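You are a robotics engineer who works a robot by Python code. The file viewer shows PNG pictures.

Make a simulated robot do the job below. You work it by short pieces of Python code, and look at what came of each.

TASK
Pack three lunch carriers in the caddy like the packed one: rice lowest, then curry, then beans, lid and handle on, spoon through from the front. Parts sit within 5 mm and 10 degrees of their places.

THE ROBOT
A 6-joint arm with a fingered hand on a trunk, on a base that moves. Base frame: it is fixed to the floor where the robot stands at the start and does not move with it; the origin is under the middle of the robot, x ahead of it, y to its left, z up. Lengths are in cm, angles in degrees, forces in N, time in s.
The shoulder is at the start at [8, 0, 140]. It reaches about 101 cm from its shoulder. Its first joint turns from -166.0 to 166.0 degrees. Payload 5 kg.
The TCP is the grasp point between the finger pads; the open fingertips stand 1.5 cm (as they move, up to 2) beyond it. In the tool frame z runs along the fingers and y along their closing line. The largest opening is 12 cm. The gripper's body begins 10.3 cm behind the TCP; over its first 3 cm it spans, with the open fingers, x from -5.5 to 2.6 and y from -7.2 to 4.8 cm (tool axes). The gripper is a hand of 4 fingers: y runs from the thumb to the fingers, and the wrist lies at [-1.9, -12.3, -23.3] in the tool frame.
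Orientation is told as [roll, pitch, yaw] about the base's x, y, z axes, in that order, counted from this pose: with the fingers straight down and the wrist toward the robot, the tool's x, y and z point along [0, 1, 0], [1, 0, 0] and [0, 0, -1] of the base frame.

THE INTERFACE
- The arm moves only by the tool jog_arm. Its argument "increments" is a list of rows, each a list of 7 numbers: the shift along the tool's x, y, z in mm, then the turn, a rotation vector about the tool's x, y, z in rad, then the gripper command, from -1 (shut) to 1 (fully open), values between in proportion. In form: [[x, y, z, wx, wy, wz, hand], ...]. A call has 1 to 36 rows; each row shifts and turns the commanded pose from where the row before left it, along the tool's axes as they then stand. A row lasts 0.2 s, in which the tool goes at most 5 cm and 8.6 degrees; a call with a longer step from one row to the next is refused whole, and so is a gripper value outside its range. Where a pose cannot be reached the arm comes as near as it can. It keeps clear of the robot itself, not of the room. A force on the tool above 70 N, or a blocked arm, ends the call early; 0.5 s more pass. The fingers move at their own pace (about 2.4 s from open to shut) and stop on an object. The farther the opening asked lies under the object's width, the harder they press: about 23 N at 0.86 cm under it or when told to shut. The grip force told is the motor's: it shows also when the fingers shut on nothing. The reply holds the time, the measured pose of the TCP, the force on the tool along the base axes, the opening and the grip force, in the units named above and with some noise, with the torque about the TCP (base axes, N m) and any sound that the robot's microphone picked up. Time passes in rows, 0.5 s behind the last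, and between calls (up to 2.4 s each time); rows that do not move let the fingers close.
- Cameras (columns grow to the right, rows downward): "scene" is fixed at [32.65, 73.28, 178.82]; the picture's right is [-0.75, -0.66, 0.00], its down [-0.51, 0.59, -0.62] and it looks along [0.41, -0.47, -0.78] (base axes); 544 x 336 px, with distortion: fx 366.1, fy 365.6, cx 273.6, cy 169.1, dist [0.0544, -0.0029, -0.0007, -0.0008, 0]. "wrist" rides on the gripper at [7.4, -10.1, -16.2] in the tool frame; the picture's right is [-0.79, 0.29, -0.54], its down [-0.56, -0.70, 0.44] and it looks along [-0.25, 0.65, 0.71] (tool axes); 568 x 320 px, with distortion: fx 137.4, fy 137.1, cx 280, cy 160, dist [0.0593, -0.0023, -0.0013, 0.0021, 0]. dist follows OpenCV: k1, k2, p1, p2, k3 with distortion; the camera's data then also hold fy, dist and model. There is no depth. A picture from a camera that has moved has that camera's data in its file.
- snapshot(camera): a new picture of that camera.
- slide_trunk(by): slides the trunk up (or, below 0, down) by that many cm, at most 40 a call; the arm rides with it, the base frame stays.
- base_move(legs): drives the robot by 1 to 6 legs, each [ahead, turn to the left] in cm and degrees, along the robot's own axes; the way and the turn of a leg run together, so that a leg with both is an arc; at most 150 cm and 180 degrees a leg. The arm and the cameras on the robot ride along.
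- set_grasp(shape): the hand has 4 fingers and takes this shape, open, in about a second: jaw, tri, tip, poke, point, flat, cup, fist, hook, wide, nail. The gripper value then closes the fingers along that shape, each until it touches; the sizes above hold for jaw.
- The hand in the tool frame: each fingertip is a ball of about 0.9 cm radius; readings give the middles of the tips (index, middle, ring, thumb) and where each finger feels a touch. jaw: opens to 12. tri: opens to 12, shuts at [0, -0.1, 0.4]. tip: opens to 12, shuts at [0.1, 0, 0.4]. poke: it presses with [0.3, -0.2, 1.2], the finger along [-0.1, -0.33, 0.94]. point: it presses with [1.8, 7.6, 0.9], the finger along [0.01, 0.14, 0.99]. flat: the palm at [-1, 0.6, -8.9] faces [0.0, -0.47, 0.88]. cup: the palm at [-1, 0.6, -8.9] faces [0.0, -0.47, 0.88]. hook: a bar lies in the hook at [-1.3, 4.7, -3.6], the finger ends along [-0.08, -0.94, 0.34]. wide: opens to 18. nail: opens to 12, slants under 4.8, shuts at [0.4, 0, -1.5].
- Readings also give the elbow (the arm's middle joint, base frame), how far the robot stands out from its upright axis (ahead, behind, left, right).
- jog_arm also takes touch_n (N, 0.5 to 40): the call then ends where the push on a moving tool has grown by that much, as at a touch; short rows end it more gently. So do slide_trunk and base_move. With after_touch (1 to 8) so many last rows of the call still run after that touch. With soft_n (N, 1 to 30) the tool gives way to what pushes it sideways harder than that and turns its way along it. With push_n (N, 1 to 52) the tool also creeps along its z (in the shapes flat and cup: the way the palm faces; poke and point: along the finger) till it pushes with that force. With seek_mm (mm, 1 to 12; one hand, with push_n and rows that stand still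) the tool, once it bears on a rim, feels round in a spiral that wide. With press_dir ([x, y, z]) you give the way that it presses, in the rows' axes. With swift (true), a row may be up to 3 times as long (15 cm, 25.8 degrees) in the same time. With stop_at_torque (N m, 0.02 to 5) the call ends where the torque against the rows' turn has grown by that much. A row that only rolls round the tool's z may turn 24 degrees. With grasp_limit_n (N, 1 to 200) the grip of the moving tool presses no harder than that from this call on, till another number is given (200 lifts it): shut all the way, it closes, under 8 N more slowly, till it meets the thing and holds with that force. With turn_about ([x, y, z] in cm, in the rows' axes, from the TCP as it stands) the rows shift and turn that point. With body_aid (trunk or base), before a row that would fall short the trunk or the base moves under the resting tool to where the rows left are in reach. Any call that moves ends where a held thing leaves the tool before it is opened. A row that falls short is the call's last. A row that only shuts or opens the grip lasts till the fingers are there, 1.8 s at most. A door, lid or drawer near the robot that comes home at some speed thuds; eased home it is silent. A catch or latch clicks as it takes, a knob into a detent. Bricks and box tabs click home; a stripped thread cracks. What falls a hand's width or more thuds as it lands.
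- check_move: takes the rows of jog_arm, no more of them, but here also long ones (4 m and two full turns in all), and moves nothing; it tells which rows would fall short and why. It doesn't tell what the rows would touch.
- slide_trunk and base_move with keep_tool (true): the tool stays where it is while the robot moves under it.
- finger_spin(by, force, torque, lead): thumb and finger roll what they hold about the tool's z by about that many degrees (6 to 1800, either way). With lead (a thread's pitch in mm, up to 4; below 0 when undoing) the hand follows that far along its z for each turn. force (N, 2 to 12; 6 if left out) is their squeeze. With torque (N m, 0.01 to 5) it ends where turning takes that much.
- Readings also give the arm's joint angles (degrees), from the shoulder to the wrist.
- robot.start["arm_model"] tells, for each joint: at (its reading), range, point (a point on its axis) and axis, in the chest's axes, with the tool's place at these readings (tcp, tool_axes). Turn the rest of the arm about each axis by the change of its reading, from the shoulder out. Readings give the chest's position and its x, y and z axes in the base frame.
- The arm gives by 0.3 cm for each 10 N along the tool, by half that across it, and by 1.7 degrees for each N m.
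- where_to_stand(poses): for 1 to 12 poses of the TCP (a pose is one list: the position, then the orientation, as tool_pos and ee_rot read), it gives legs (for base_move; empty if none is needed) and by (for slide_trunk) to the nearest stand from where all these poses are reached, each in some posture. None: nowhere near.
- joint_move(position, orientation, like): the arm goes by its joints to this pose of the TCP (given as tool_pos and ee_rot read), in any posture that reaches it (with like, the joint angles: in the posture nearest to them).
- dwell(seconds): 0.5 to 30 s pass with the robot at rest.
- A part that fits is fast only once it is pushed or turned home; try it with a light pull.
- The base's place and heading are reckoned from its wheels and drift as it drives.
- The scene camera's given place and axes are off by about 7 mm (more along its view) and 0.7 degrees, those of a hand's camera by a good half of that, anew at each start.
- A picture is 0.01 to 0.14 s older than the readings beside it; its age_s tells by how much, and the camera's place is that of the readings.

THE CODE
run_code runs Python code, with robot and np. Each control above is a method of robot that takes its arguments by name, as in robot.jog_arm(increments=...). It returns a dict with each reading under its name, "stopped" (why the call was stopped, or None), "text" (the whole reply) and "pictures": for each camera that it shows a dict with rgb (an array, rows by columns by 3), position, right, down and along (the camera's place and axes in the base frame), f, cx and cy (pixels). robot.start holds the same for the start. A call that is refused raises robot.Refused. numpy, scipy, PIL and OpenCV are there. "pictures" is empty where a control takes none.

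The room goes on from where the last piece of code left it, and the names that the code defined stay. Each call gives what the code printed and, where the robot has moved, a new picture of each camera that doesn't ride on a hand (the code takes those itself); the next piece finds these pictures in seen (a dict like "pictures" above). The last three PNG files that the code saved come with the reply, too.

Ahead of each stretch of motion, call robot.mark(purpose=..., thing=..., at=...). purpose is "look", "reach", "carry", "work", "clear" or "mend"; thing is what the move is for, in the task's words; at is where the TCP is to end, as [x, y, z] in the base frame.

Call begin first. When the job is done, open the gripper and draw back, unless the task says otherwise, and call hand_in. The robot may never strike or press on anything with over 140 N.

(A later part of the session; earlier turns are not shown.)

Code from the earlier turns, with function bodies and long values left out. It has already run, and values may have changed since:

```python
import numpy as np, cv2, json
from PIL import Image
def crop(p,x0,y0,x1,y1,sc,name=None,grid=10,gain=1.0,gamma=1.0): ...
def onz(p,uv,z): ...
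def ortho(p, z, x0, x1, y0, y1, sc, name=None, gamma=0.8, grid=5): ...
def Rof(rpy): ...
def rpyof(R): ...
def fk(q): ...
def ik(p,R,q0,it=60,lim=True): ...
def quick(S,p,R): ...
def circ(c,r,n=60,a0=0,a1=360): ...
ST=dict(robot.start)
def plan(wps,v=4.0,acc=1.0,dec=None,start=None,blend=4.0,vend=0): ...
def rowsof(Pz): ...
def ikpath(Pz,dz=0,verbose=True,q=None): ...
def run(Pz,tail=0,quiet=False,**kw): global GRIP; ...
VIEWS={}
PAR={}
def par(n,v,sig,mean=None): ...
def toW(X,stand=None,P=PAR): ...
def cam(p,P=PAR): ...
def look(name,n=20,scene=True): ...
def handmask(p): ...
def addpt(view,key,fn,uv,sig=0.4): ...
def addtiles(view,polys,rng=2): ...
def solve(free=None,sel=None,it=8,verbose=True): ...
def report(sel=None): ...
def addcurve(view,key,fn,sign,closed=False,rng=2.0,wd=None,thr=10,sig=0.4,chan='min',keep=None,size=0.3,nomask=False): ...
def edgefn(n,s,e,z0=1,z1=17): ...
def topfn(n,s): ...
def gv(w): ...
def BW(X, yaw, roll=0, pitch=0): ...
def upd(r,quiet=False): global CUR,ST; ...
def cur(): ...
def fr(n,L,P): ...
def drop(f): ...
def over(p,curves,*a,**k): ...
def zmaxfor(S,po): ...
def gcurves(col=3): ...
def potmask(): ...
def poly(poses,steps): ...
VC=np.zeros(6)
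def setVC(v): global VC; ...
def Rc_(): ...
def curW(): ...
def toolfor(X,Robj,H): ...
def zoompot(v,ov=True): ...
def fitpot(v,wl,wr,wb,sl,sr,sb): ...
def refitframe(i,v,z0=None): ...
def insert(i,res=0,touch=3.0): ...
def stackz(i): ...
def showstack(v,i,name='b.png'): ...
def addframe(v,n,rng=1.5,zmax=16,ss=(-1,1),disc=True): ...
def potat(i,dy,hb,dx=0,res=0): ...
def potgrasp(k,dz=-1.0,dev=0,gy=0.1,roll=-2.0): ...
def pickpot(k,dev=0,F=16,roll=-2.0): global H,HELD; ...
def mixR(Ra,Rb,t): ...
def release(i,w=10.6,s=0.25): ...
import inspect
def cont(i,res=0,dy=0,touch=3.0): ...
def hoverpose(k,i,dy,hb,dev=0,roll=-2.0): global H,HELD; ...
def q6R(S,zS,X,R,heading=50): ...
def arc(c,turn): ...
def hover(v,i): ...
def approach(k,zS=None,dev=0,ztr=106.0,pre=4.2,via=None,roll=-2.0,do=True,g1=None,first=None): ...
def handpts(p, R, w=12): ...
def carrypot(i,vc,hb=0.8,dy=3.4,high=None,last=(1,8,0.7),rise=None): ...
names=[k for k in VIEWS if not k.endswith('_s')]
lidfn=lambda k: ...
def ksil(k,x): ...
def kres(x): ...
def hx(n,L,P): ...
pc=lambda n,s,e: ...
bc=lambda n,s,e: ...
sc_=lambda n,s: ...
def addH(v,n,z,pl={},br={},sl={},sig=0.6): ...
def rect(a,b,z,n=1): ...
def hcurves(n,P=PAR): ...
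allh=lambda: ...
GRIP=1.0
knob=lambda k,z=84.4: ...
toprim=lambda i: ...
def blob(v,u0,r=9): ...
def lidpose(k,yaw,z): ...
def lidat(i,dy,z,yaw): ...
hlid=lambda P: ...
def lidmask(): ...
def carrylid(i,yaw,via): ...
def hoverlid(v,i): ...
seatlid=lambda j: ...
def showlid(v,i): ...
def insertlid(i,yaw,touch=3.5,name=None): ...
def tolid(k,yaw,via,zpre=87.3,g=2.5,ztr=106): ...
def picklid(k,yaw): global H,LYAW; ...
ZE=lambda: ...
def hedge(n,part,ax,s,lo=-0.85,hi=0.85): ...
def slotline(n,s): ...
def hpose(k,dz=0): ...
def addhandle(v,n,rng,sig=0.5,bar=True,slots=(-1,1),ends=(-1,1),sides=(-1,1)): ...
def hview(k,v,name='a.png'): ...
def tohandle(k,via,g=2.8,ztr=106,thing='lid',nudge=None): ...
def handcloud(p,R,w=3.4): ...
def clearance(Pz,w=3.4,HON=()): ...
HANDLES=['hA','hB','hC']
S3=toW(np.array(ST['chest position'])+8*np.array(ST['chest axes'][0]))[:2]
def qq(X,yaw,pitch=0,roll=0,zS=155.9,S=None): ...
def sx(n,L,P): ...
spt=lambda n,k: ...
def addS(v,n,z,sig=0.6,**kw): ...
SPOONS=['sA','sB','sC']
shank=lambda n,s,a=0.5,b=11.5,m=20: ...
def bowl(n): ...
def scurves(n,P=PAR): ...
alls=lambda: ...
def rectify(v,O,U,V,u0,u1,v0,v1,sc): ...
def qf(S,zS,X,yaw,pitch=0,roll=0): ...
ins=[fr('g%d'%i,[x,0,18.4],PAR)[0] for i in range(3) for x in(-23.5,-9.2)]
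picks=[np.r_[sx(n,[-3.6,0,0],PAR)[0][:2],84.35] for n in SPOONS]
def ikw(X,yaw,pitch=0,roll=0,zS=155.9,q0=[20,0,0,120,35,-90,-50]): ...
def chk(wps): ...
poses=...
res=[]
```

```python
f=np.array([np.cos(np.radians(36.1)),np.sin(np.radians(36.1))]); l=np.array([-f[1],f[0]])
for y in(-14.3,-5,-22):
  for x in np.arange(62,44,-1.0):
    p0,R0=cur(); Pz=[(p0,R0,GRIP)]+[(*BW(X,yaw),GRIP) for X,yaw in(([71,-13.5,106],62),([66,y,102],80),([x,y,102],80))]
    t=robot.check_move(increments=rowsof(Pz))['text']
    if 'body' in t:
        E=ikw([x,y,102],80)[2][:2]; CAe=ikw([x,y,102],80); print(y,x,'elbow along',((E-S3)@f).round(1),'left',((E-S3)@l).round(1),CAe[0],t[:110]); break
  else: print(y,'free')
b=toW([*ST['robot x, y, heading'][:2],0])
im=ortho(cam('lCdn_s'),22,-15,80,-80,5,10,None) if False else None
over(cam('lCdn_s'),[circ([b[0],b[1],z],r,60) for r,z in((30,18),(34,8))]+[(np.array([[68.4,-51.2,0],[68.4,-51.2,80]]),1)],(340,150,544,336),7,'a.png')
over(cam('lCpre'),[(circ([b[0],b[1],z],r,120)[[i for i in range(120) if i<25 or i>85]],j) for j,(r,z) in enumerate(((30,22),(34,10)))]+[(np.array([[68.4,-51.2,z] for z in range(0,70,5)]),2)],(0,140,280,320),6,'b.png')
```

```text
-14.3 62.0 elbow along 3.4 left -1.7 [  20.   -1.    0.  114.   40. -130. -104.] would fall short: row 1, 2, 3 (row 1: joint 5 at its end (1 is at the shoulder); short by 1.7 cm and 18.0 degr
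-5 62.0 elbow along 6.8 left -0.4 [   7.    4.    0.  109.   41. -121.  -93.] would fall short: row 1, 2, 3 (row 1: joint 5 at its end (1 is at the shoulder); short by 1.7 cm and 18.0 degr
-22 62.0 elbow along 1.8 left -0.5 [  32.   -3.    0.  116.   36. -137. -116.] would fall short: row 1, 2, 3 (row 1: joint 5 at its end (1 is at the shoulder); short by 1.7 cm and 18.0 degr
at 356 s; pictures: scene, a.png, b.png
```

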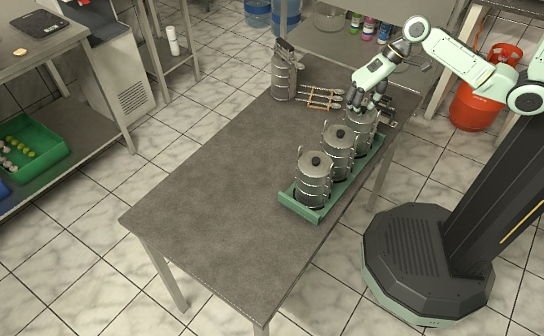

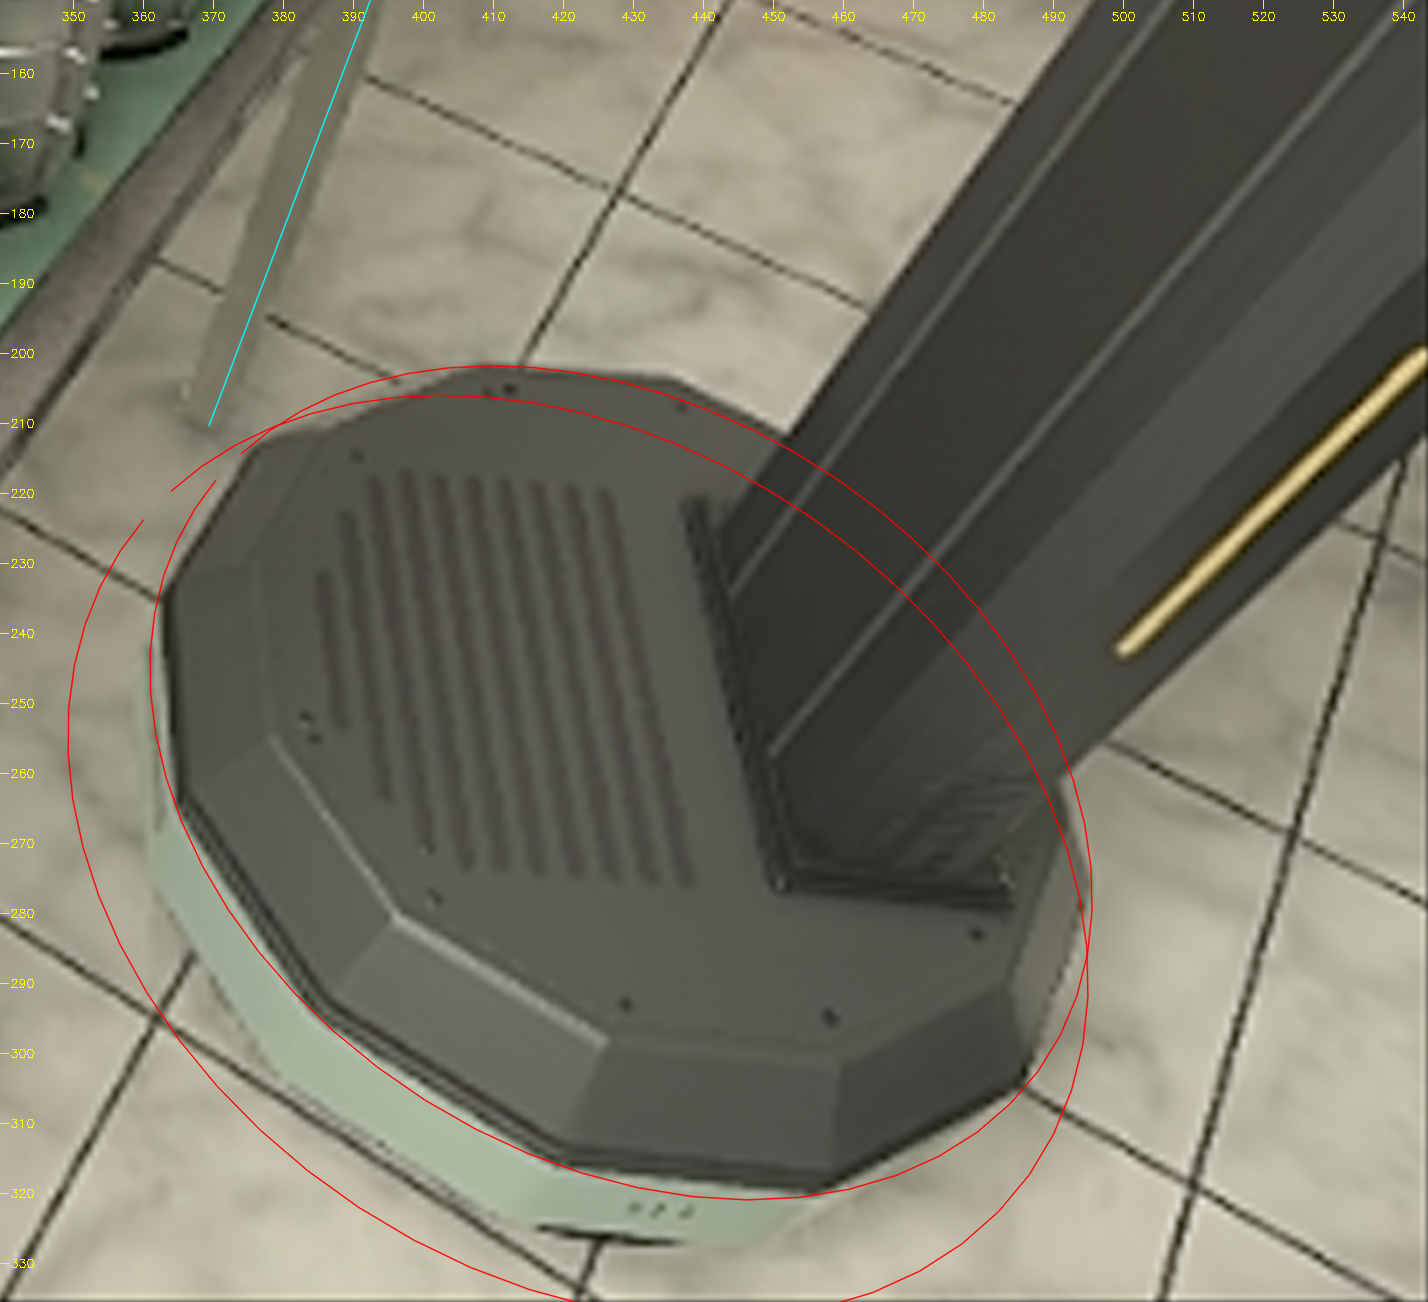

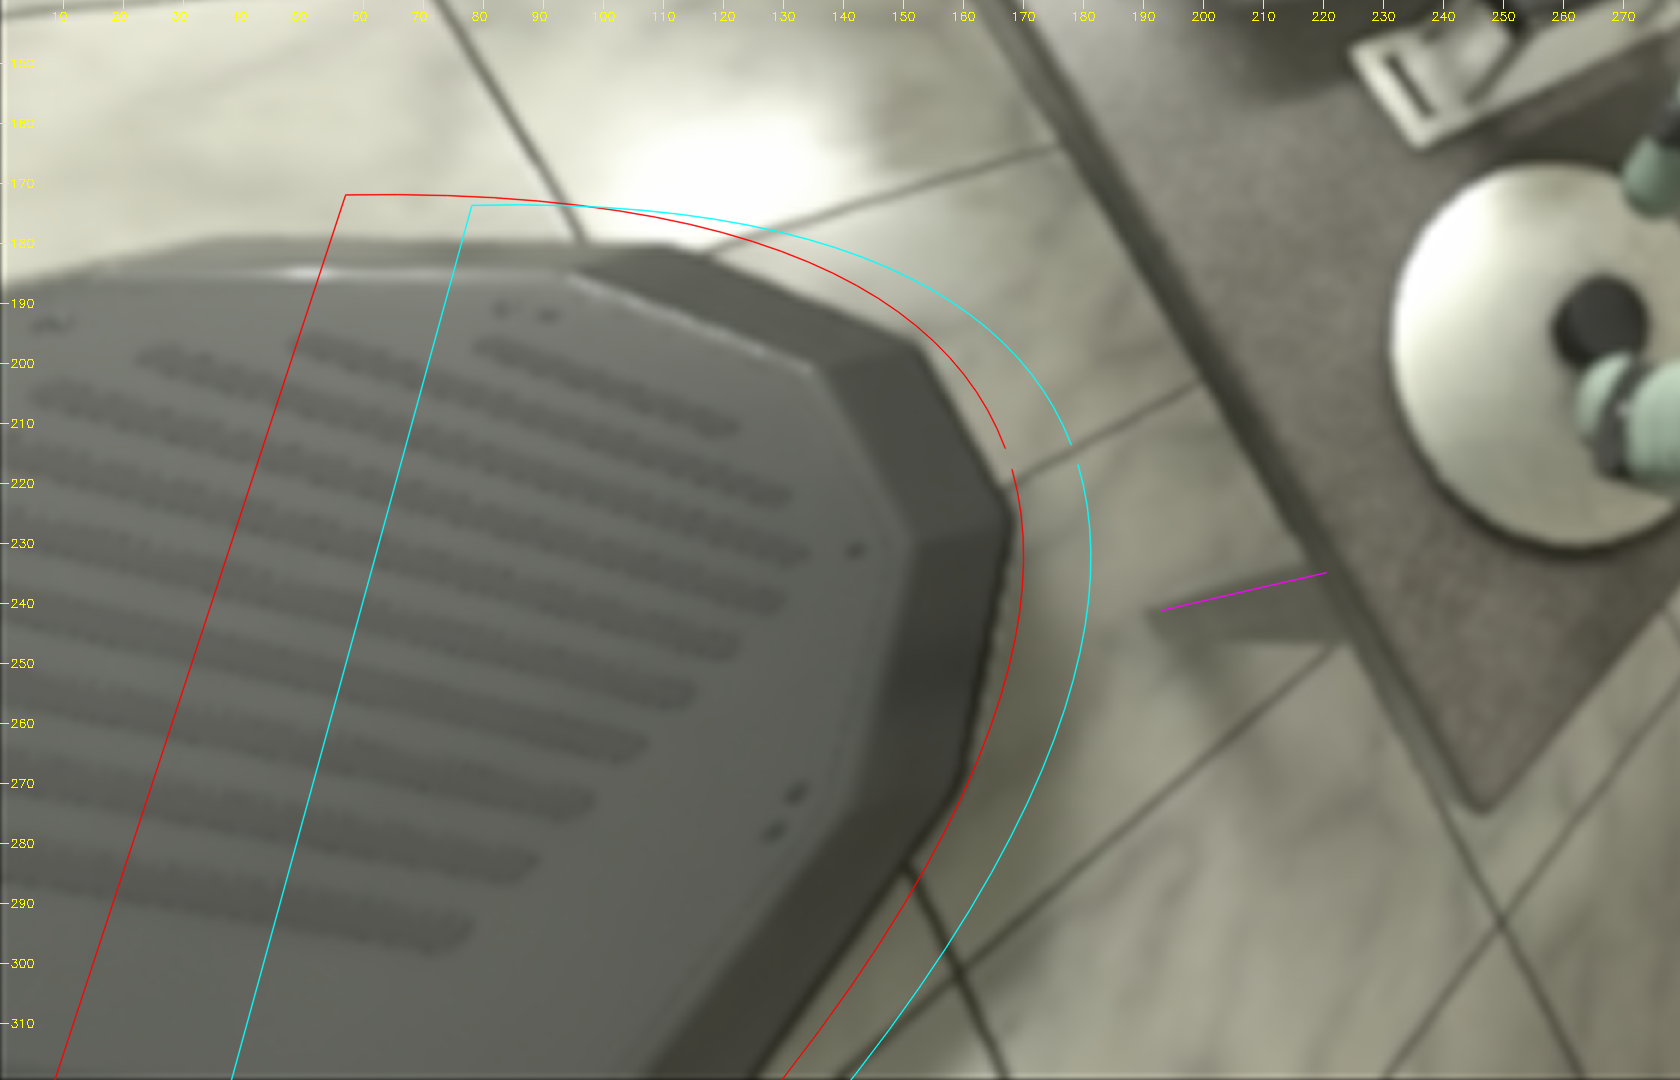

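```python
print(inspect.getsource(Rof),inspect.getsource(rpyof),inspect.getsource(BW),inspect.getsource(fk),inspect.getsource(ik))
R0=np.array([[0,1,0],[1,0,0],[0,0,-1.]]).T
print(rpyof(cur()[1]),ST['ee_rot'])
def elbowtest():
  f=np.array([np.cos(np.radians(36.1)),np.sin(np.radians(36.1))]); l=np.array([-f[1],f[0]])
  for y in(-14.3,-5,-22):
    for x in np.arange(62,44,-1.0):
      pa,Ra=cur(); Pz=[(pa,Ra,GRIP)]+[(*BW(X,yaw),GRIP) for X,yaw in(([71,-13.5,106],62),([66,y,102],80),([x,y,102],80))]
      t=robot.check_move(increments=rowsof(Pz))['text']
      if 'short' in t[:20]:
        q,e,E=ikw([x,y,102],80); E=E[:2]; print(y,x,'elbow along',((E-S3)@f).round(1),'left',((E-S3)@l).round(1),q,t[:110]); break
    else: print(y,'free')
elbowtest()
# which other globals do the helpers use
import types
used=set()
for n,fn in list(globals().items()):
    if isinstance(fn,types.FunctionType) and fn.__module__==__name__ or isinstance(fn,types.FunctionType) and fn.__globals__ is globals():
        def names(c): return set(c.co_names).union(*[names(k) for k in c.co_consts if isinstance(k,types.CodeType)])
        used|={k for k in names(fn.__code__) if k in globals() and not callable(globals()[k]) and not isinstance(globals()[k],types.ModuleType)}
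print(sorted(used))
```

```text
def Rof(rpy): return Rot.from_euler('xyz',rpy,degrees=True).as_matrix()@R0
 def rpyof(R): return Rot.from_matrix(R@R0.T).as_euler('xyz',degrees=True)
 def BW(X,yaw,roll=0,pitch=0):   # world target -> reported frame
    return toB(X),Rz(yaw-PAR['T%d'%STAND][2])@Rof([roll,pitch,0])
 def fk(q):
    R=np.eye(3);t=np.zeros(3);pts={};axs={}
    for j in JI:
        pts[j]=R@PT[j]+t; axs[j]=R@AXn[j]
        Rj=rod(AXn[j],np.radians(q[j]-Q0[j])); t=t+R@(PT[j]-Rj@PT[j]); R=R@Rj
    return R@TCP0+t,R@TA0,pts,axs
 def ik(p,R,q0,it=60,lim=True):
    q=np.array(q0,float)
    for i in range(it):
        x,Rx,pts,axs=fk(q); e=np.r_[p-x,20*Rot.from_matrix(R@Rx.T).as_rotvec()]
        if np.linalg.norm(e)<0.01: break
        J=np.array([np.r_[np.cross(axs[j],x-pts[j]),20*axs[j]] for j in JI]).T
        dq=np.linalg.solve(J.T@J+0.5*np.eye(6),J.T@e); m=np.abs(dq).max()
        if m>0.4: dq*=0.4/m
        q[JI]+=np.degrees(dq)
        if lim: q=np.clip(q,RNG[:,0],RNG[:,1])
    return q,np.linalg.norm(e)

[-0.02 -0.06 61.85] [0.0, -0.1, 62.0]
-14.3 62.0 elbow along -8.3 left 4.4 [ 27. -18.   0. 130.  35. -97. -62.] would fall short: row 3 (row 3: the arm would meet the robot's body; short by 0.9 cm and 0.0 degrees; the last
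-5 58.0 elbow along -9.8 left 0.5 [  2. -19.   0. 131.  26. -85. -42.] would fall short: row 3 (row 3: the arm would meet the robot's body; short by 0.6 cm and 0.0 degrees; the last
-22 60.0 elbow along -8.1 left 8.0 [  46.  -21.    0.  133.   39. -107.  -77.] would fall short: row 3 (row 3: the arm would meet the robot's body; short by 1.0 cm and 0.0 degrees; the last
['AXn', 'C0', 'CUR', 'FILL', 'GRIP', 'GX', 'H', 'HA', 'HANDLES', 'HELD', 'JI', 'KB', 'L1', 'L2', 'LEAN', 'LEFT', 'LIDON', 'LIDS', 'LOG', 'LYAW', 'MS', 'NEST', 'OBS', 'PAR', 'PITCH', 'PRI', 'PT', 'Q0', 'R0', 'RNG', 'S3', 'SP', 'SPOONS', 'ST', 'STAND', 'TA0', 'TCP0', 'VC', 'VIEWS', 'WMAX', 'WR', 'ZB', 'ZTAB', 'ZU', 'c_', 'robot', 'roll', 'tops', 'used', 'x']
at 356 s; pictures: scene
```

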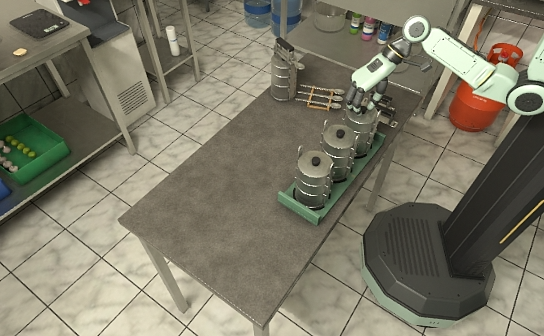

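```python
def search():
    hp_=[([*PAR[k][:2],z],90+PAR[k][2],-3) for k in HANDLES for z in(86.9,98)]+[([*PAR['g%d'%i][:2],108.5],94,-3) for i in range(3)]+[([75,-22,106],94,-3)]
    sp_=[(X,94,0) for X in ins]+[([51,-24,100],94,0),([60,-27,96],94,0),([47,-19,102],94,0)]+[(X,116,0) for X in picks]+[(X+[0,0,4],116,0) for X in picks]
    def ev(S,f,zS,L):
        o=[qf(S,zS,X,yaw,pt) for X,yaw,pt in L]
        if any(a is None for a in o): return None
        return max(a['w']+6 for a in o),min((a['E'][:2]-S)@f for a in o),min(a['el'] for a in o),max(a['el'] for a in o)
    out=[]
    for sx_ in np.arange(30,46,2.):
      for sy in np.arange(-70,-44,2.):
        for h in range(-60,91,15):
            S=np.array([sx_,sy]); f=np.array([np.cos(np.radians(h)),np.sin(np.radians(h))]); b=S-8*f
            if np.hypot(b[0]-68.4,b[1]+51.2)<36.5: continue
            a=ev(S,f,155.9,hp_)
            if a is None or a[0]>112 or a[1]<-6 or a[2]<12: continue
            best=None
            for zS in np.arange(130,157,2.):
                c=ev(S,f,zS,sp_)
                if c is None or c[1]<-6 or c[2]<16: continue
                if best is None or c[0]<best[1][0]: best=(zS,c)
            if best and best[1][0]<111: out.append((sx_,sy,h,b.round(1),np.round(a),best[0],np.round(best[1])))
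    return out
out=search(); print(len(out))
for r in sorted(out,key=lambda r:max(r[4][0],r[6][0]))[:60]: print(*r)
```

```text
98
40.0 -62.0 -15 [ 32.3 -59.9] [99.  3. 14. 93.] 148.0 [ 93.  -3.  20. 119.]
40.0 -62.0 0 [ 32. -62.] [99.  4. 14. 93.] 148.0 [ 93.  -0.  20. 119.]
40.0 -62.0 15 [ 32.3 -64.1] [99.  4. 14. 93.] 148.0 [ 93.  -1.  20. 119.]
40.0 -62.0 30 [ 33.1 -66. ] [99.  4. 14. 93.] 148.0 [ 93.  -1.  20. 119.]
40.0 -62.0 45 [ 34.3 -67.7] [99.  4. 14. 93.] 148.0 [ 93.  -1.  20. 119.]
40.0 -62.0 60 [ 36.  -68.9] [99.  4. 14. 93.] 148.0 [ 93.  -1.  20. 119.]
38.0 -60.0 -15 [ 30.3 -57.9] [101.   5.  21.  91.] 146.0 [ 98.  -2.  19. 123.]
38.0 -60.0 0 [ 30. -60.] [101.   5.  21.  91.] 146.0 [ 98.  -0.  19. 123.]
38.0 -60.0 15 [ 30.3 -62.1] [101.   6.  21.  91.] 146.0 [ 98.  -0.  19. 123.]
38.0 -60.0 30 [ 31.1 -64. ] [101.   5.  21.  91.] 146.0 [ 98.  -0.  19. 123.]
38.0 -60.0 45 [ 32.3 -65.7] [101.   5.  21.  91.] 146.0 [ 98.  -0.  19. 123.]
38.0 -60.0 60 [ 34.  -66.9] [101.   4.  21.  91.] 146.0 [ 98.  -0.  19. 123.]
40.0 -60.0 -15 [ 32.3 -57.9] [101.   3.  28.  94.] 148.0 [ 95.  -3.  24. 122.]
40.0 -60.0 0 [ 32. -60.] [101.   3.  28.  94.] 148.0 [ 95.  -1.  24. 122.]
40.0 -60.0 15 [ 32.3 -62.1] [101.   4.  28.  94.] 148.0 [ 95.  -2.  24. 122.]
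40.0 -60.0 30 [ 33.1 -64. ] [101.   4.  28.  94.] 148.0 [ 95.  -2.  24. 122.]
40.0 -60.0 45 [ 34.3 -65.7] [101.   3.  28.  94.] 148.0 [ 95.  -3.  24. 122.]
38.0 -58.0 -15 [ 30.3 -55.9] [102.   4.  32.  92.] 146.0 [ 99.  -2.  22. 125.]
38.0 -58.0 0 [ 30. -58.] [102.   5.  32.  92.] 146.0 [ 99.  -1.  22. 125.]
38.0 -58.0 15 [ 30.3 -60.1] [102.   5.  32.  92.] 146.0 [ 99.  -2.  22. 125.]
38.0 -58.0 30 [ 31.1 -62. ] [102.   5.  32.  92.] 146.0 [ 99.  -2.  22. 125.]
38.0 -58.0 45 [ 32.3 -63.7] [102.   4.  32.  92.] 146.0 [ 99.  -2.  22. 125.]
38.0 -58.0 60 [ 34.  -64.9] [102.   4.  32.  92.] 146.0 [ 99.  -2.  22. 125.]
36.0 -58.0 -15 [ 28.3 -55.9] [102.   6.  26.  89.] 144.0 [103.  -1.  16. 125.]
36.0 -58.0 0 [ 28. -58.] [102.   6.  26.  89.] 144.0 [103.   0.  16. 125.]
36.0 -58.0 15 [ 28.3 -60.1] [102.   7.  26.  89.] 144.0 [103.   0.  16. 125.]
36.0 -58.0 30 [ 29.1 -62. ] [102.   7.  26.  89.] 144.0 [103.   1.  16. 125.]
36.0 -58.0 45 [ 30.3 -63.7] [102.   6.  26.  89.] 144.0 [103.   1.  16. 125.]
36.0 -58.0 60 [ 32.  -64.9] [102.   5.  26.  89.] 144.0 [103.   1.  16. 125.]
36.0 -58.0 75 [ 33.9 -65.7] [102.   4.  26.  89.] 144.0 [103.   1.  16. 125.]
40.0 -58.0 0 [ 32. -58.] [103.   3.  37.  95.] 150.0 [ 93.  -3.  18. 121.]
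40.0 -58.0 15 [ 32.3 -60.1] [103.   3.  37.  95.] 150.0 [ 93.  -4.  18. 121.]
40.0 -58.0 30 [ 33.1 -62. ] [103.   3.  37.  95.] 150.0 [ 93.  -5.  18. 121.]
36.0 -56.0 -15 [ 28.3 -53.9] [104.   5.  36.  90.] 144.0 [104.  -1.  20. 127.]
36.0 -56.0 0 [ 28. -56.] [104.   6.  36.  90.] 144.0 [104.  -1.  20. 127.]
36.0 -56.0 15 [ 28.3 -58.1] [104.   6.  36.  90.] 144.0 [104.  -1.  20. 127.]
36.0 -56.0 30 [ 29.1 -60. ] [104.   6.  36.  90.] 144.0 [104.  -1.  20. 127.]
36.0 -56.0 45 [ 30.3 -61.7] [104.   5.  36.  90.] 144.0 [104.  -1.  20. 127.]
36.0 -56.0 60 [ 32.  -62.9] [104.   4.  36.  90.] 144.0 [104.  -1.  20. 127.]
36.0 -56.0 75 [ 33.9 -63.7] [104.   3.  36.  90.] 144.0 [104.  -1.  20. 127.]
38.0 -56.0 -15 [ 30.3 -53.9] [104.   4.  40.  93.] 146.0 [100.  -2.  25. 127.]
38.0 -56.0 0 [ 30. -56.] [104.   4.  40.  93.] 146.0 [100.  -2.  25. 127.]
38.0 -56.0 15 [ 30.3 -58.1] [104.   4.  40.  93.] 146.0 [100.  -3.  25. 127.]
38.0 -56.0 30 [ 31.1 -60. ] [104.   4.  40.  93.] 146.0 [100.  -3.  25. 127.]
38.0 -56.0 45 [ 32.3 -61.7] [104.   4.  40.  93.] 146.0 [100.  -4.  25. 127.]
36.0 -54.0 -15 [ 28.3 -51.9] [105.   5.  43.  91.] 144.0 [105.  -1.  22. 130.]
36.0 -54.0 0 [ 28. -54.] [105.   6.  43.  91.] 144.0 [105.  -2.  22. 130.]
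36.0 -54.0 15 [ 28.3 -56.1] [105.   6.  43.  91.] 144.0 [105.  -2.  22. 130.]
36.0 -54.0 30 [ 29.1 -58. ] [105.   6.  43.  91.] 144.0 [105.  -2.  22. 130.]
36.0 -54.0 45 [ 30.3 -59.7] [105.   5.  43.  91.] 144.0 [105.  -2.  22. 130.]
36.0 -54.0 60 [ 32.  -60.9] [105.   4.  43.  91.] 144.0 [105.  -2.  22. 130.]
40.0 -56.0 0 [ 32. -56.] [105.   2.  44.  96.] 150.0 [ 94.  -4.  21. 124.]
40.0 -56.0 15 [ 32.3 -58.1] [105.   2.  44.  96.] 150.0 [ 94.  -6.  21. 124.]
38.0 -54.0 -15 [ 30.3 -51.9] [106.   3.  47.  94.] 148.0 [ 99.  -3.  19. 127.]
38.0 -54.0 0 [ 30. -54.] [106.   4.  47.  94.] 148.0 [ 99.  -4.  19. 127.]
38.0 -54.0 15 [ 30.3 -56.1] [106.   4.  47.  94.] 148.0 [ 99.  -5.  19. 127.]
38.0 -54.0 30 [ 31.1 -58. ] [106.   4.  47.  94.] 146.0 [102.  -5.  27. 129.]
38.0 -54.0 45 [ 32.3 -59.7] [106.   3.  47.  94.] 146.0 [102.  -5.  27. 129.]
40.0 -54.0 0 [ 32. -54.] [106.   2.  50.  97.] 150.0 [ 96.  -5.  23. 125.]
36.0 -52.0 -15 [ 28.3 -49.9] [107.   5.  49.  93.] 144.0 [107.  -2.  24. 132.]
at 356 s; pictures: none, as the robot has not moved
```

```python
print('gas bottle foot',onz(cam('lCdn_s'),(468,130),0),'shelf edge',onz(cam('lCdn_s'),(410,90),0))
p0,Rc=cur(); pe=np.r_[p0[:2]+[1.0,-4],107.0]
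Pz=plan([(np.r_[p0[:2],106.3],Rc,None,2),(pe,Rc,gv(3.4))],v=3,acc=0.7,dec=0.7); ikpath(Pz); print(clearance(Pz))
run(Pz)
robot.mark(purpose='reach',thing='handle',at=hpose('hA')[0].round(1).tolist())
r=upd(robot.base_move(legs=[[-2,54],[-24,0],[0,-48]],keep_tool=True)); print(r['text'])
STAND=4; par('T4',PAR['T3'].copy(),[1.5,1.5,2.5]); look('st4'); VIEWS['st4']['mask']=handmask(None)|lidmask()
over(cam('st4'),allh()+alls()+[seatlid(j)(PAR) for j in range(3)]+gcurves(),(0,0,568,320),3,'a.png')
```

```text
gas bottle foot [[  53.53 -151.75   -0.  ]] shelf edge [[ 103.95 -165.04    0.  ]]
rows 8 ikerr 0.00 qmin [  25.  -11.    0.  122.   28. -100.  -47.] qmax [ 33.  -7.   0. 130.  32. -86. -43.] dq 3.0 elbow zmin [ 38. -32. 115.]
[-0.1  0.2  1.1  1.7  2.4  3.2  3.3  3.6  3.7]
t 358.5 pos [ 72.86 -18.37 106.99] rot [-0.02 -0.22 61.89] F [-0.5, 0.7, 0.1] M [0.01, -0.03, 0.01] w 3.36 0.0 q [33.3, -6.9, 0.0, 129.7, 31.8, -100.0, -47.0] chest [32.54, -36.5, 155.88]  
t 378.5 pos [ 73.66 -19.1  106.95] rot [ 0.31 -0.11 61.24] F [-0.3, -0.8, -0.5] M [0.01, 0.01, 0.01] w 3.36 0.0 q [1.1, 8.3, 0.0, 112.5, 13.3, -85.9, -18.7] chest [31.85, -61.91, 155.85]  
time: 378.5
tool_pos: [73.72, -19.16, 106.97]
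ee_rot: [0.3, -0.2, 61.3]
ft_force: [-0.3, -0.8, -0.5]
moment: [0.01, 0.01, 0.01]
gripper_width: 3.36
gripper_force: 0.0
shape: tri
fingertips: [[1.2, 2.55, 0.52], [-1.09, 2.45, 0.52], [-3.32, -0.89, -6.64], [0.08, -2.77, 0.39]]
joint angles: [1.1, 8.3, 0.0, 112.5, 13.3, -85.9, -18.7]
elbow: [45.55, -50.92, 116.34]
trunk travel left (down, up): [-83.9, 0.1]
robot x, y, heading: [31.83, -62.14, 40.3]
stands out: [67.1, 29.6, 33.8, 33.8]
chest position: [31.85, -61.91, 155.85]
chest axes: [[0.7619, 0.6477, 0.0], [-0.6477, 0.7619, 0.0001], [0.0, -0.0001, 1.0]]
at 379 s; pictures: scene, a.png
```

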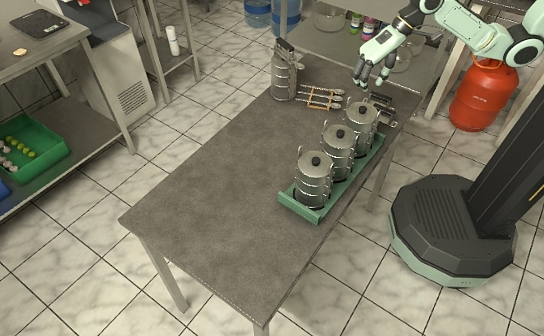

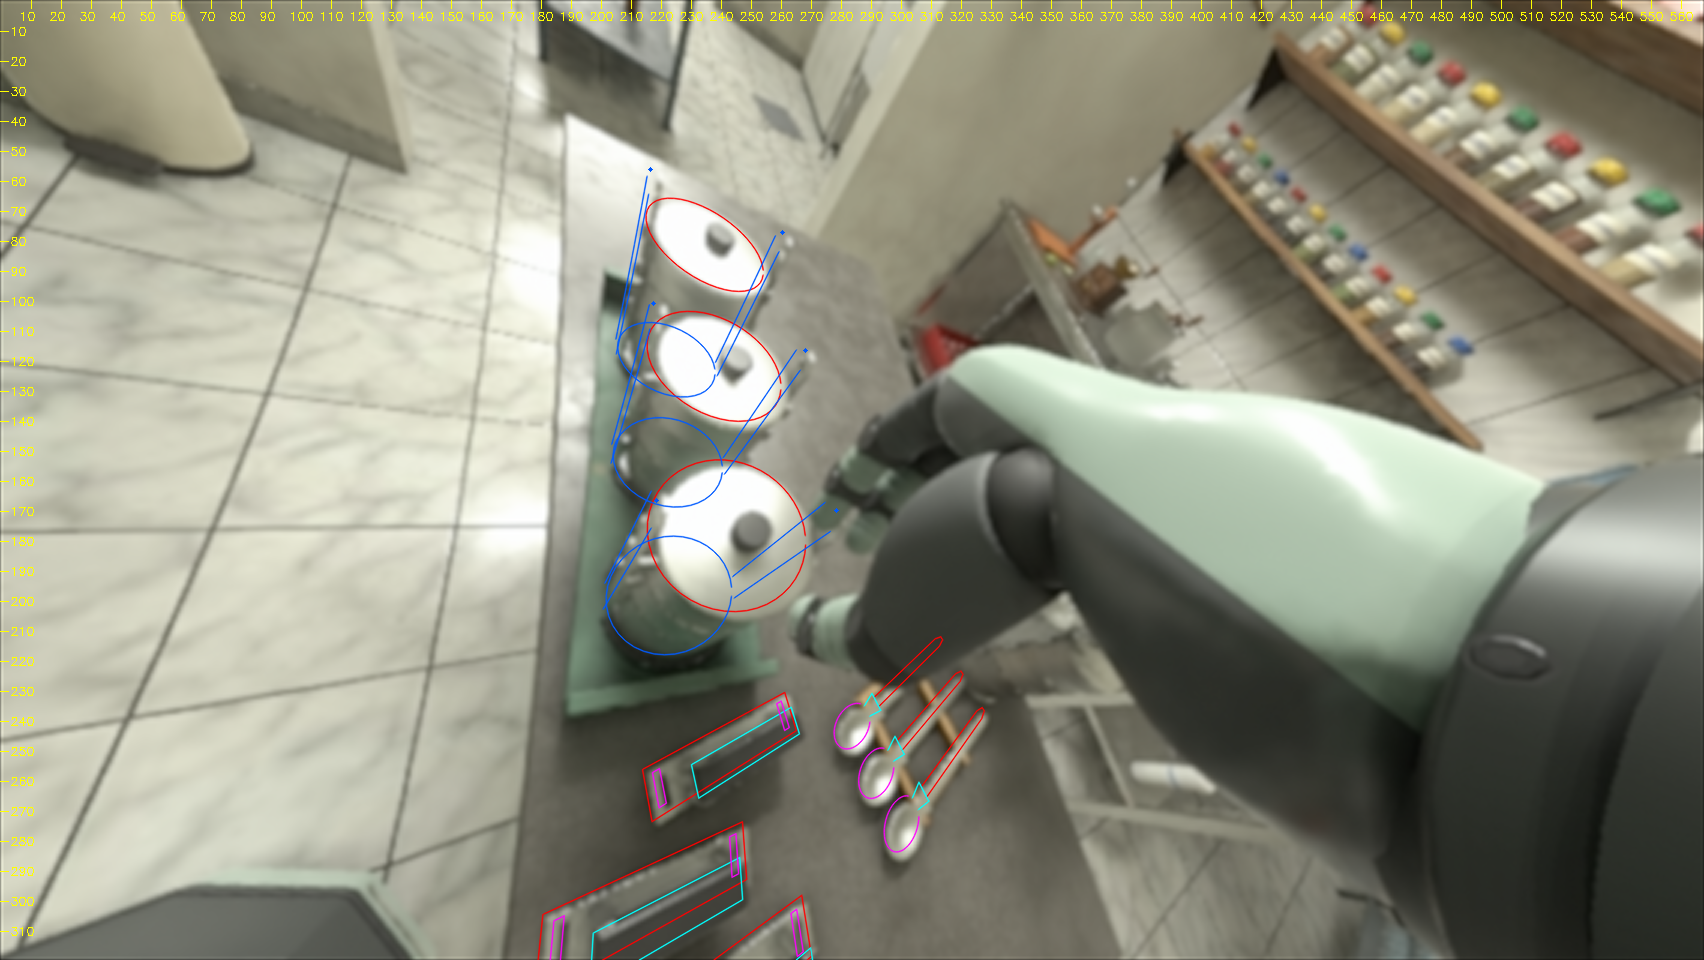

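```python
v='st4'
for j in range(3): par('t%d'%j,PAR['g%d'%j][:2]+[(0,0.1),(0.05,0.1),(0,-0.15)][j],[.2,.2])
par('zl',[ZE()+0.03],[.1])
seatlid=lambda j:(lambda P: circ([*P['t%d'%j],P['zl'][0]],P['ld'][1],48))
ktop=lambda j:(lambda P: np.array([[*P['t%d'%j],P['zl'][0]+1.66]]))
drop(lambda k:k[1] in('g0lid','g1lid'))
for j,q in enumerate([(722,234),(738,359),(752,530)]): addpt(v,'kt%d'%j,ktop(j),(q[0]/3-0.5,q[1]/3-0.5),1.0)
addtiles(v,[[(0,80),(135,70),(165,60),(175,150),(165,300),(130,285),(0,285)]],4)
solve(['T4'],lambda k:k[0]==v); drop(lambda k:k[0]==v)
for rng in(2,1.2):
    for j in range(3):
        for vv in(v,'st4_s','lCh','lAh','lCdn','lCpre_s','lCg_s'):
            if vv in VIEWS and (j<2 and not(j==1 and vv=='lAh') or vv in(v,'st4_s')):
                if VIEWS[vv]['cam']=='wrist' and 'mask' not in VIEWS[vv]: VIEWS[vv]['mask']=VIEWS['lCh']['mask']
                addcurve(vv,'t%dlid'%j,seatlid(j),0,True,rng=rng,chan='r',thr=14,sig=0.7)
    addtiles(v,[[(0,80),(135,70),(165,60),(175,150),(165,300),(130,285),(0,285)]],2)
    for n in SPOONS: addcurve(v,n+'bowl',bowl(n),0,rng=rng,chan='min',thr=25,sig=0.6)
    for n in HANDLES: addhandle(v,n,rng)
    solve(['T4','v_'+v,'t0','t1','t2','zl','v_lCdn'],verbose=rng==1.2)
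report(lambda k:k[0]==v)
scv=lambda: [(edgefn('g%d'%j,s,e,15.3,18.3)(PAR),2) for j in range(3) for s in(-1,1) for e in(-1,1)]+[(topfn('g%d'%j,s)(PAR),3) for j in range(3) for s in(-1,1)]
bx=(195,50,300,215); Image.fromarray(np.hstack([crop(cam(v),*bx,8),over(cam(v),scv()+[seatlid(j)(PAR) for j in range(3)],bx,8)])).save('a.png')
bx=(288,88,390,182); over(cam('st4_s'),scv()+[seatlid(j)(PAR) for j in range(3)],bx,14,'b.png')
```

```text
T4 [-1.17  1.53  0.36] +- [0.03 0.05 0.03]
T4 [-1.32  1.45  0.38] +- [0.06 0.05 0.1 ]
v_st4 [-0.    0.    0.06  0.04 -0.08  0.  ] +- [0.05 0.05 0.02 0.03 0.02 0.1 ]
t0 [69.11 14.02] +- [0.02 0.02]
t1 [70.22  0.37] +- [0.02 0.02]
t2 [ 71.17 -13.21] +- [0.04 0.03]
zl [98.92] +- [0.02]
v_lCdn [ 0.05 -0.03  0.05  0.04 -0.01 -0.07] +- [0.03 0.04 0.04 0.08 0.1  0.08]
('st4', 't0lid') 48 med 0.28 rms 0.36 
('st4', 't1lid') 48 med 0.18 rms 0.31 
('st4', 't2lid') 33 med 0.21 rms 0.26 
('st4', 'tiles') 135 med 0.10 rms 0.18 
('st4', 'sBbowl') 36 med 0.46 rms 0.47 
('st4', 'sCbowl') 36 med 0.42 rms 0.45 
('st4', 'hAps-1') 3 med 0.14 rms 0.18 
('st4', 'hAps1') 8 med 0.38 rms 0.40 
('st4', 'hApe-1') 6 med 0.08 rms 0.10 
('st4', 'hAsl-1') 6 med 0.60 rms 0.60 
('st4', 'hBps1') 14 med 0.35 rms 0.45 
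('st4', 'hBpe1') 3 med 0.38 rms 0.36 
('st4', 'hBsl-1') 3 med 0.12 rms 0.14 
('st4', 'hCps1') 6 med 0.26 rms 0.26 
('st4', 'hCsl1') 3 med 0.12 rms 0.18 
('st4', 'hBpe-1') 3 med 0.43 rms 0.38 
('st4', 'hCpe1') 4 med 0.47 rms 0.49
at 379 s; pictures: a.png, b.png
```

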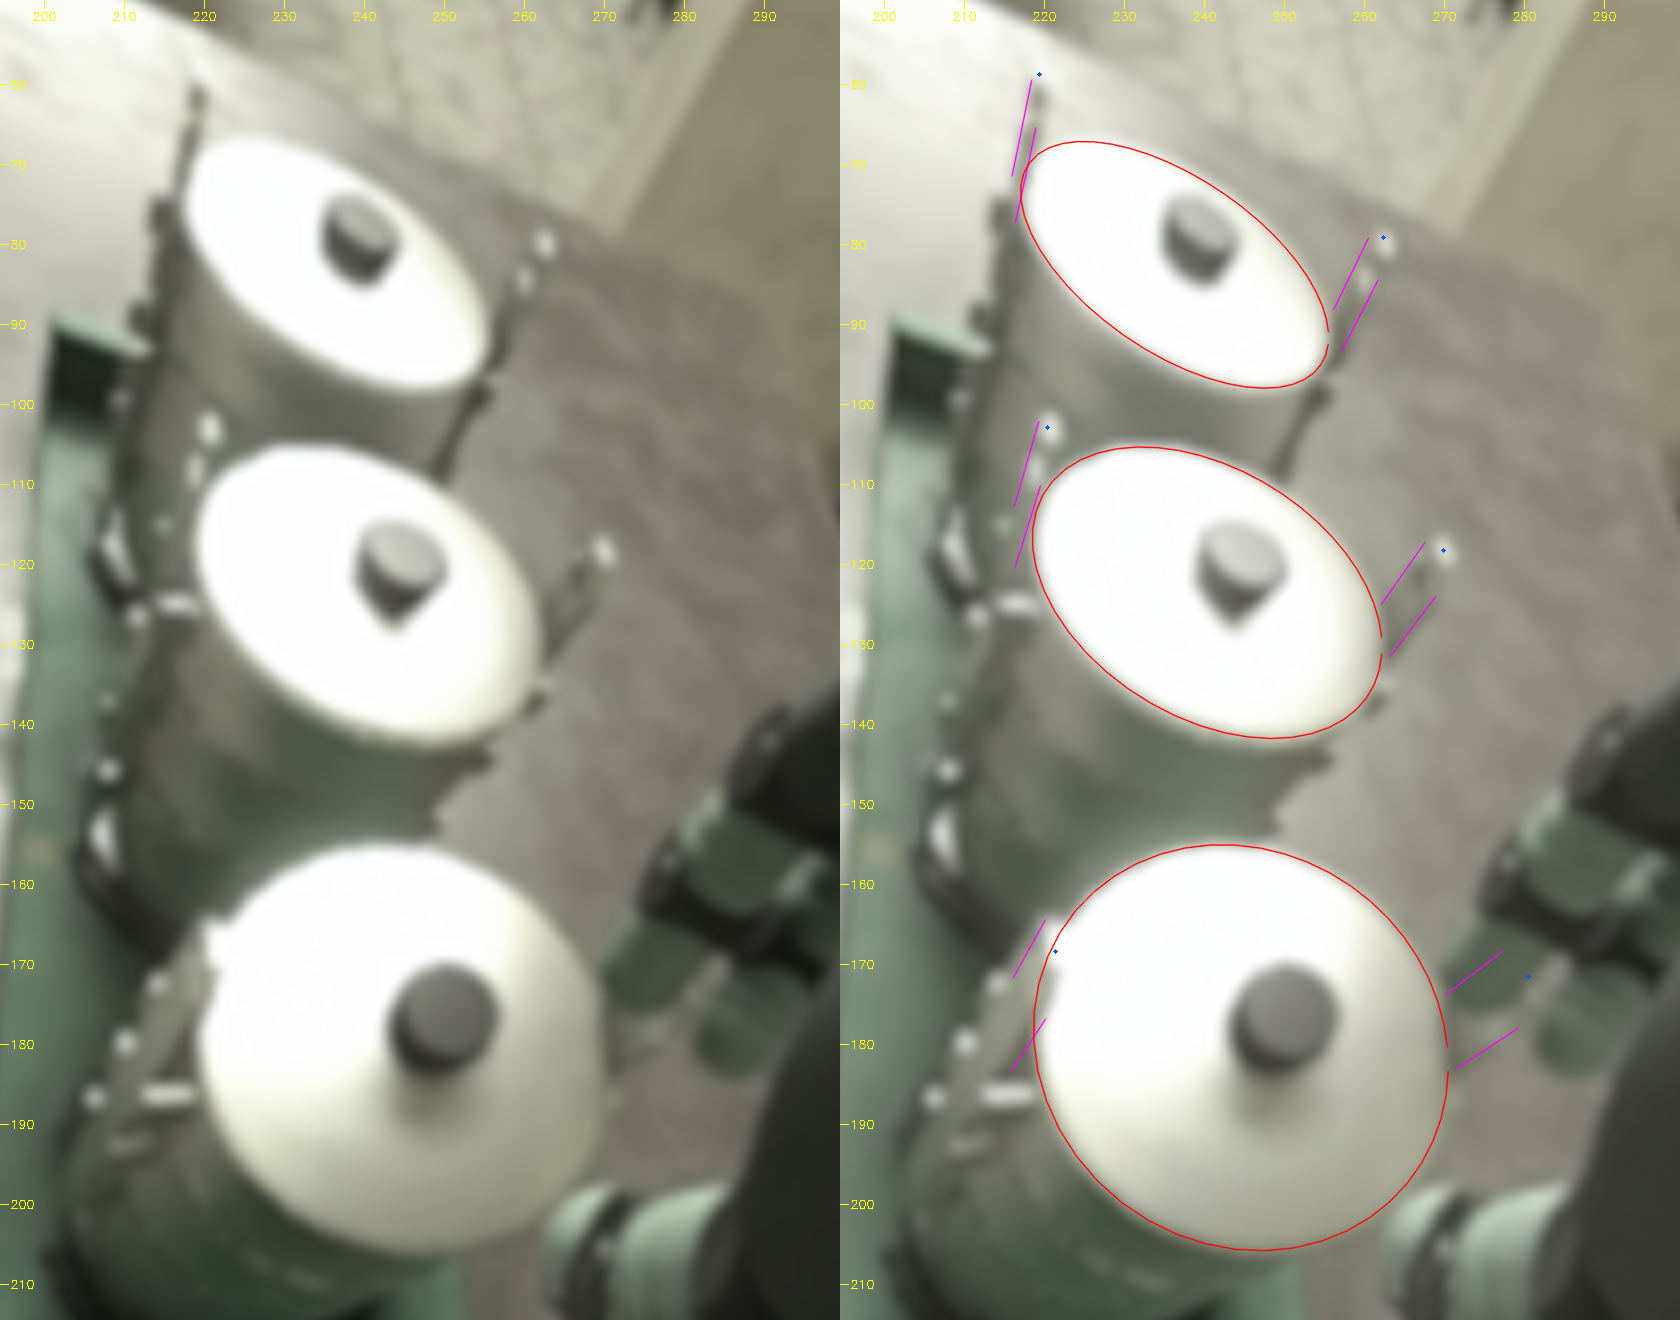

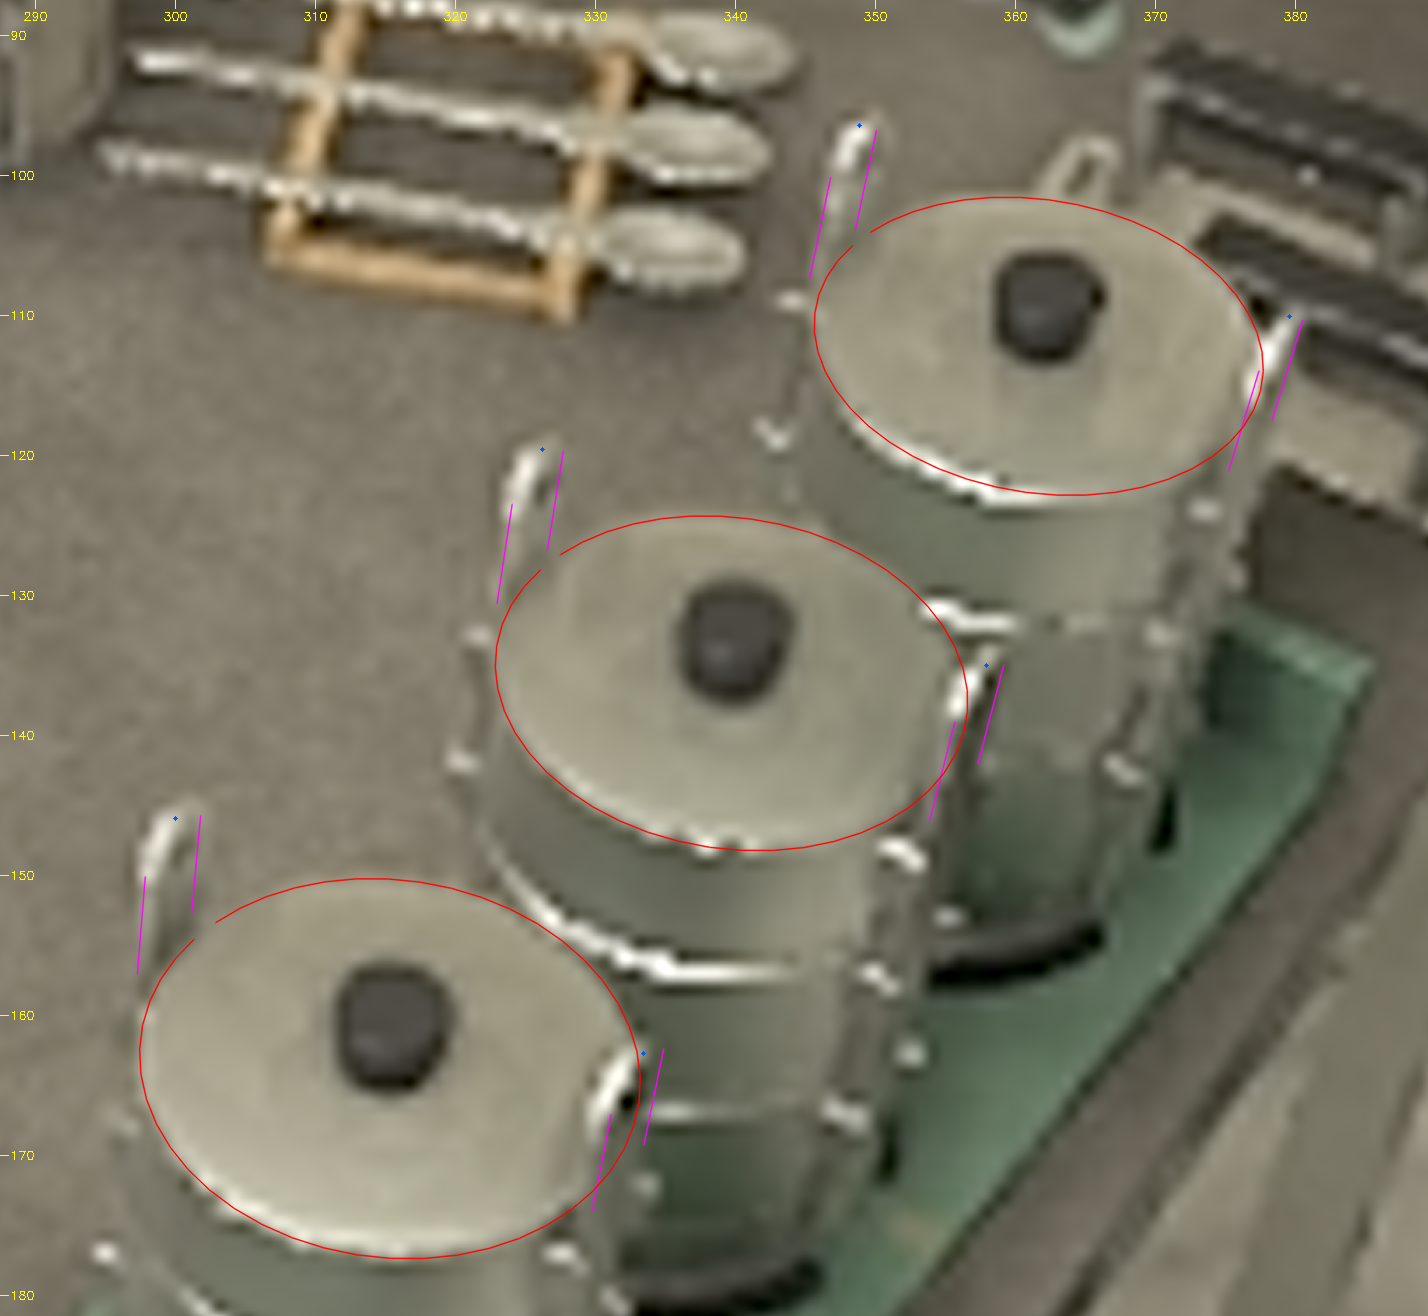

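```python
PITCH=-2; setVC([0,0,0,0,0,0]); tops=np.vstack([topfn('g%d'%i,s)(PAR) for i in range(3) for s in(-1,1)])
def prehandle(k):
    v=k+'pre'; look(v); VIEWS[v]['mask']=handmask(None)|lidmask(); PAR['v_'+v][:]=VC
    for rng in(2,1.2):
        for n in HANDLES: addhandle(v,n,rng)
        for n in SPOONS: addcurve(v,n+'bowl',bowl(n),0,rng=rng,chan='min',thr=25,sig=0.8)
        solve(['v_'+v],verbose=rng==1.2)
    setVC(v); report(lambda q:q[0]==v); hview(k,v)
p,R=hpose('hA',3); p0,Rc=cur()
Pz=plan([(np.r_[p[:2]+[-0.3,-1.0],102],mixR(Rc,R,0.5),None,5),(p+[0,-0.2,5],R,None,3),(p,R,gv(3.3))],v=3.5,acc=0.7,dec=0.5); o=ikpath(Pz); print(clearance(Pz)); assert o[:,7].max()<0.2
print(clearance([(*hpose('hA'),0)]))
run(Pz,tail=1); prehandle('hA')
```

```text
rows 15 ikerr 0.00 qmin [  1.   7.   0.  73.  13. -92. -88.] qmax [ 20.  16.   0. 113.  39. -86. -19.] dq 9.0 elbow zmin [ 46. -52. 116.]
[3.5 3.5 3.5 3.7 3.8 4.3 4.7 4.4 3.6 2.9 2.7 2.6 2.5 2.5 2.5 2.5]
[2.5]
t 382.1 pos [ 77.7  -27.18  89.89] rot [  0.07  -1.72 106.35] F [-0.2, -0.3, 0.0] M [0.01, 0.01, -0.01] w 3.36 0.0 q [18.9, 15.7, 0.0, 72.5, 38.7, -85.5, -87.1] chest [31.86, -61.9, 155.85]  
v_hApre [-0.12  0.15 -0.01  0.07 -0.07  0.17] +- [0.02 0.01 0.03 0.09 0.09 0.05]
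('hApre', 'hAps-1') 10 med 0.25 rms 0.26 
('hApre', 'hAps1') 3 med 0.22 rms 0.19 
('hApre', 'hApe-1') 6 med 0.25 rms 0.24 
('hApre', 'hAsl-1') 6 med 0.59 rms 0.59 
('hApre', 'hBps-1') 14 med 0.45 rms 0.48 
('hApre', 'hBpe-1') 6 med 0.42 rms 0.41 
('hApre', 'hBpe1') 6 med 0.18 rms 0.16 
('hApre', 'hCpe-1') 6 med 0.13 rms 0.19 
('hApre', 'hCsl-1') 6 med 0.51 rms 0.56 
('hApre', 'sAbowl') 33 med 0.19 rms 0.23 
('hApre', 'sBbowl') 36 med 0.33 rms 0.39 
('hApre', 'hCps1') 14 med 0.23 rms 0.26
at 382 s; pictures: scene, a.png
```

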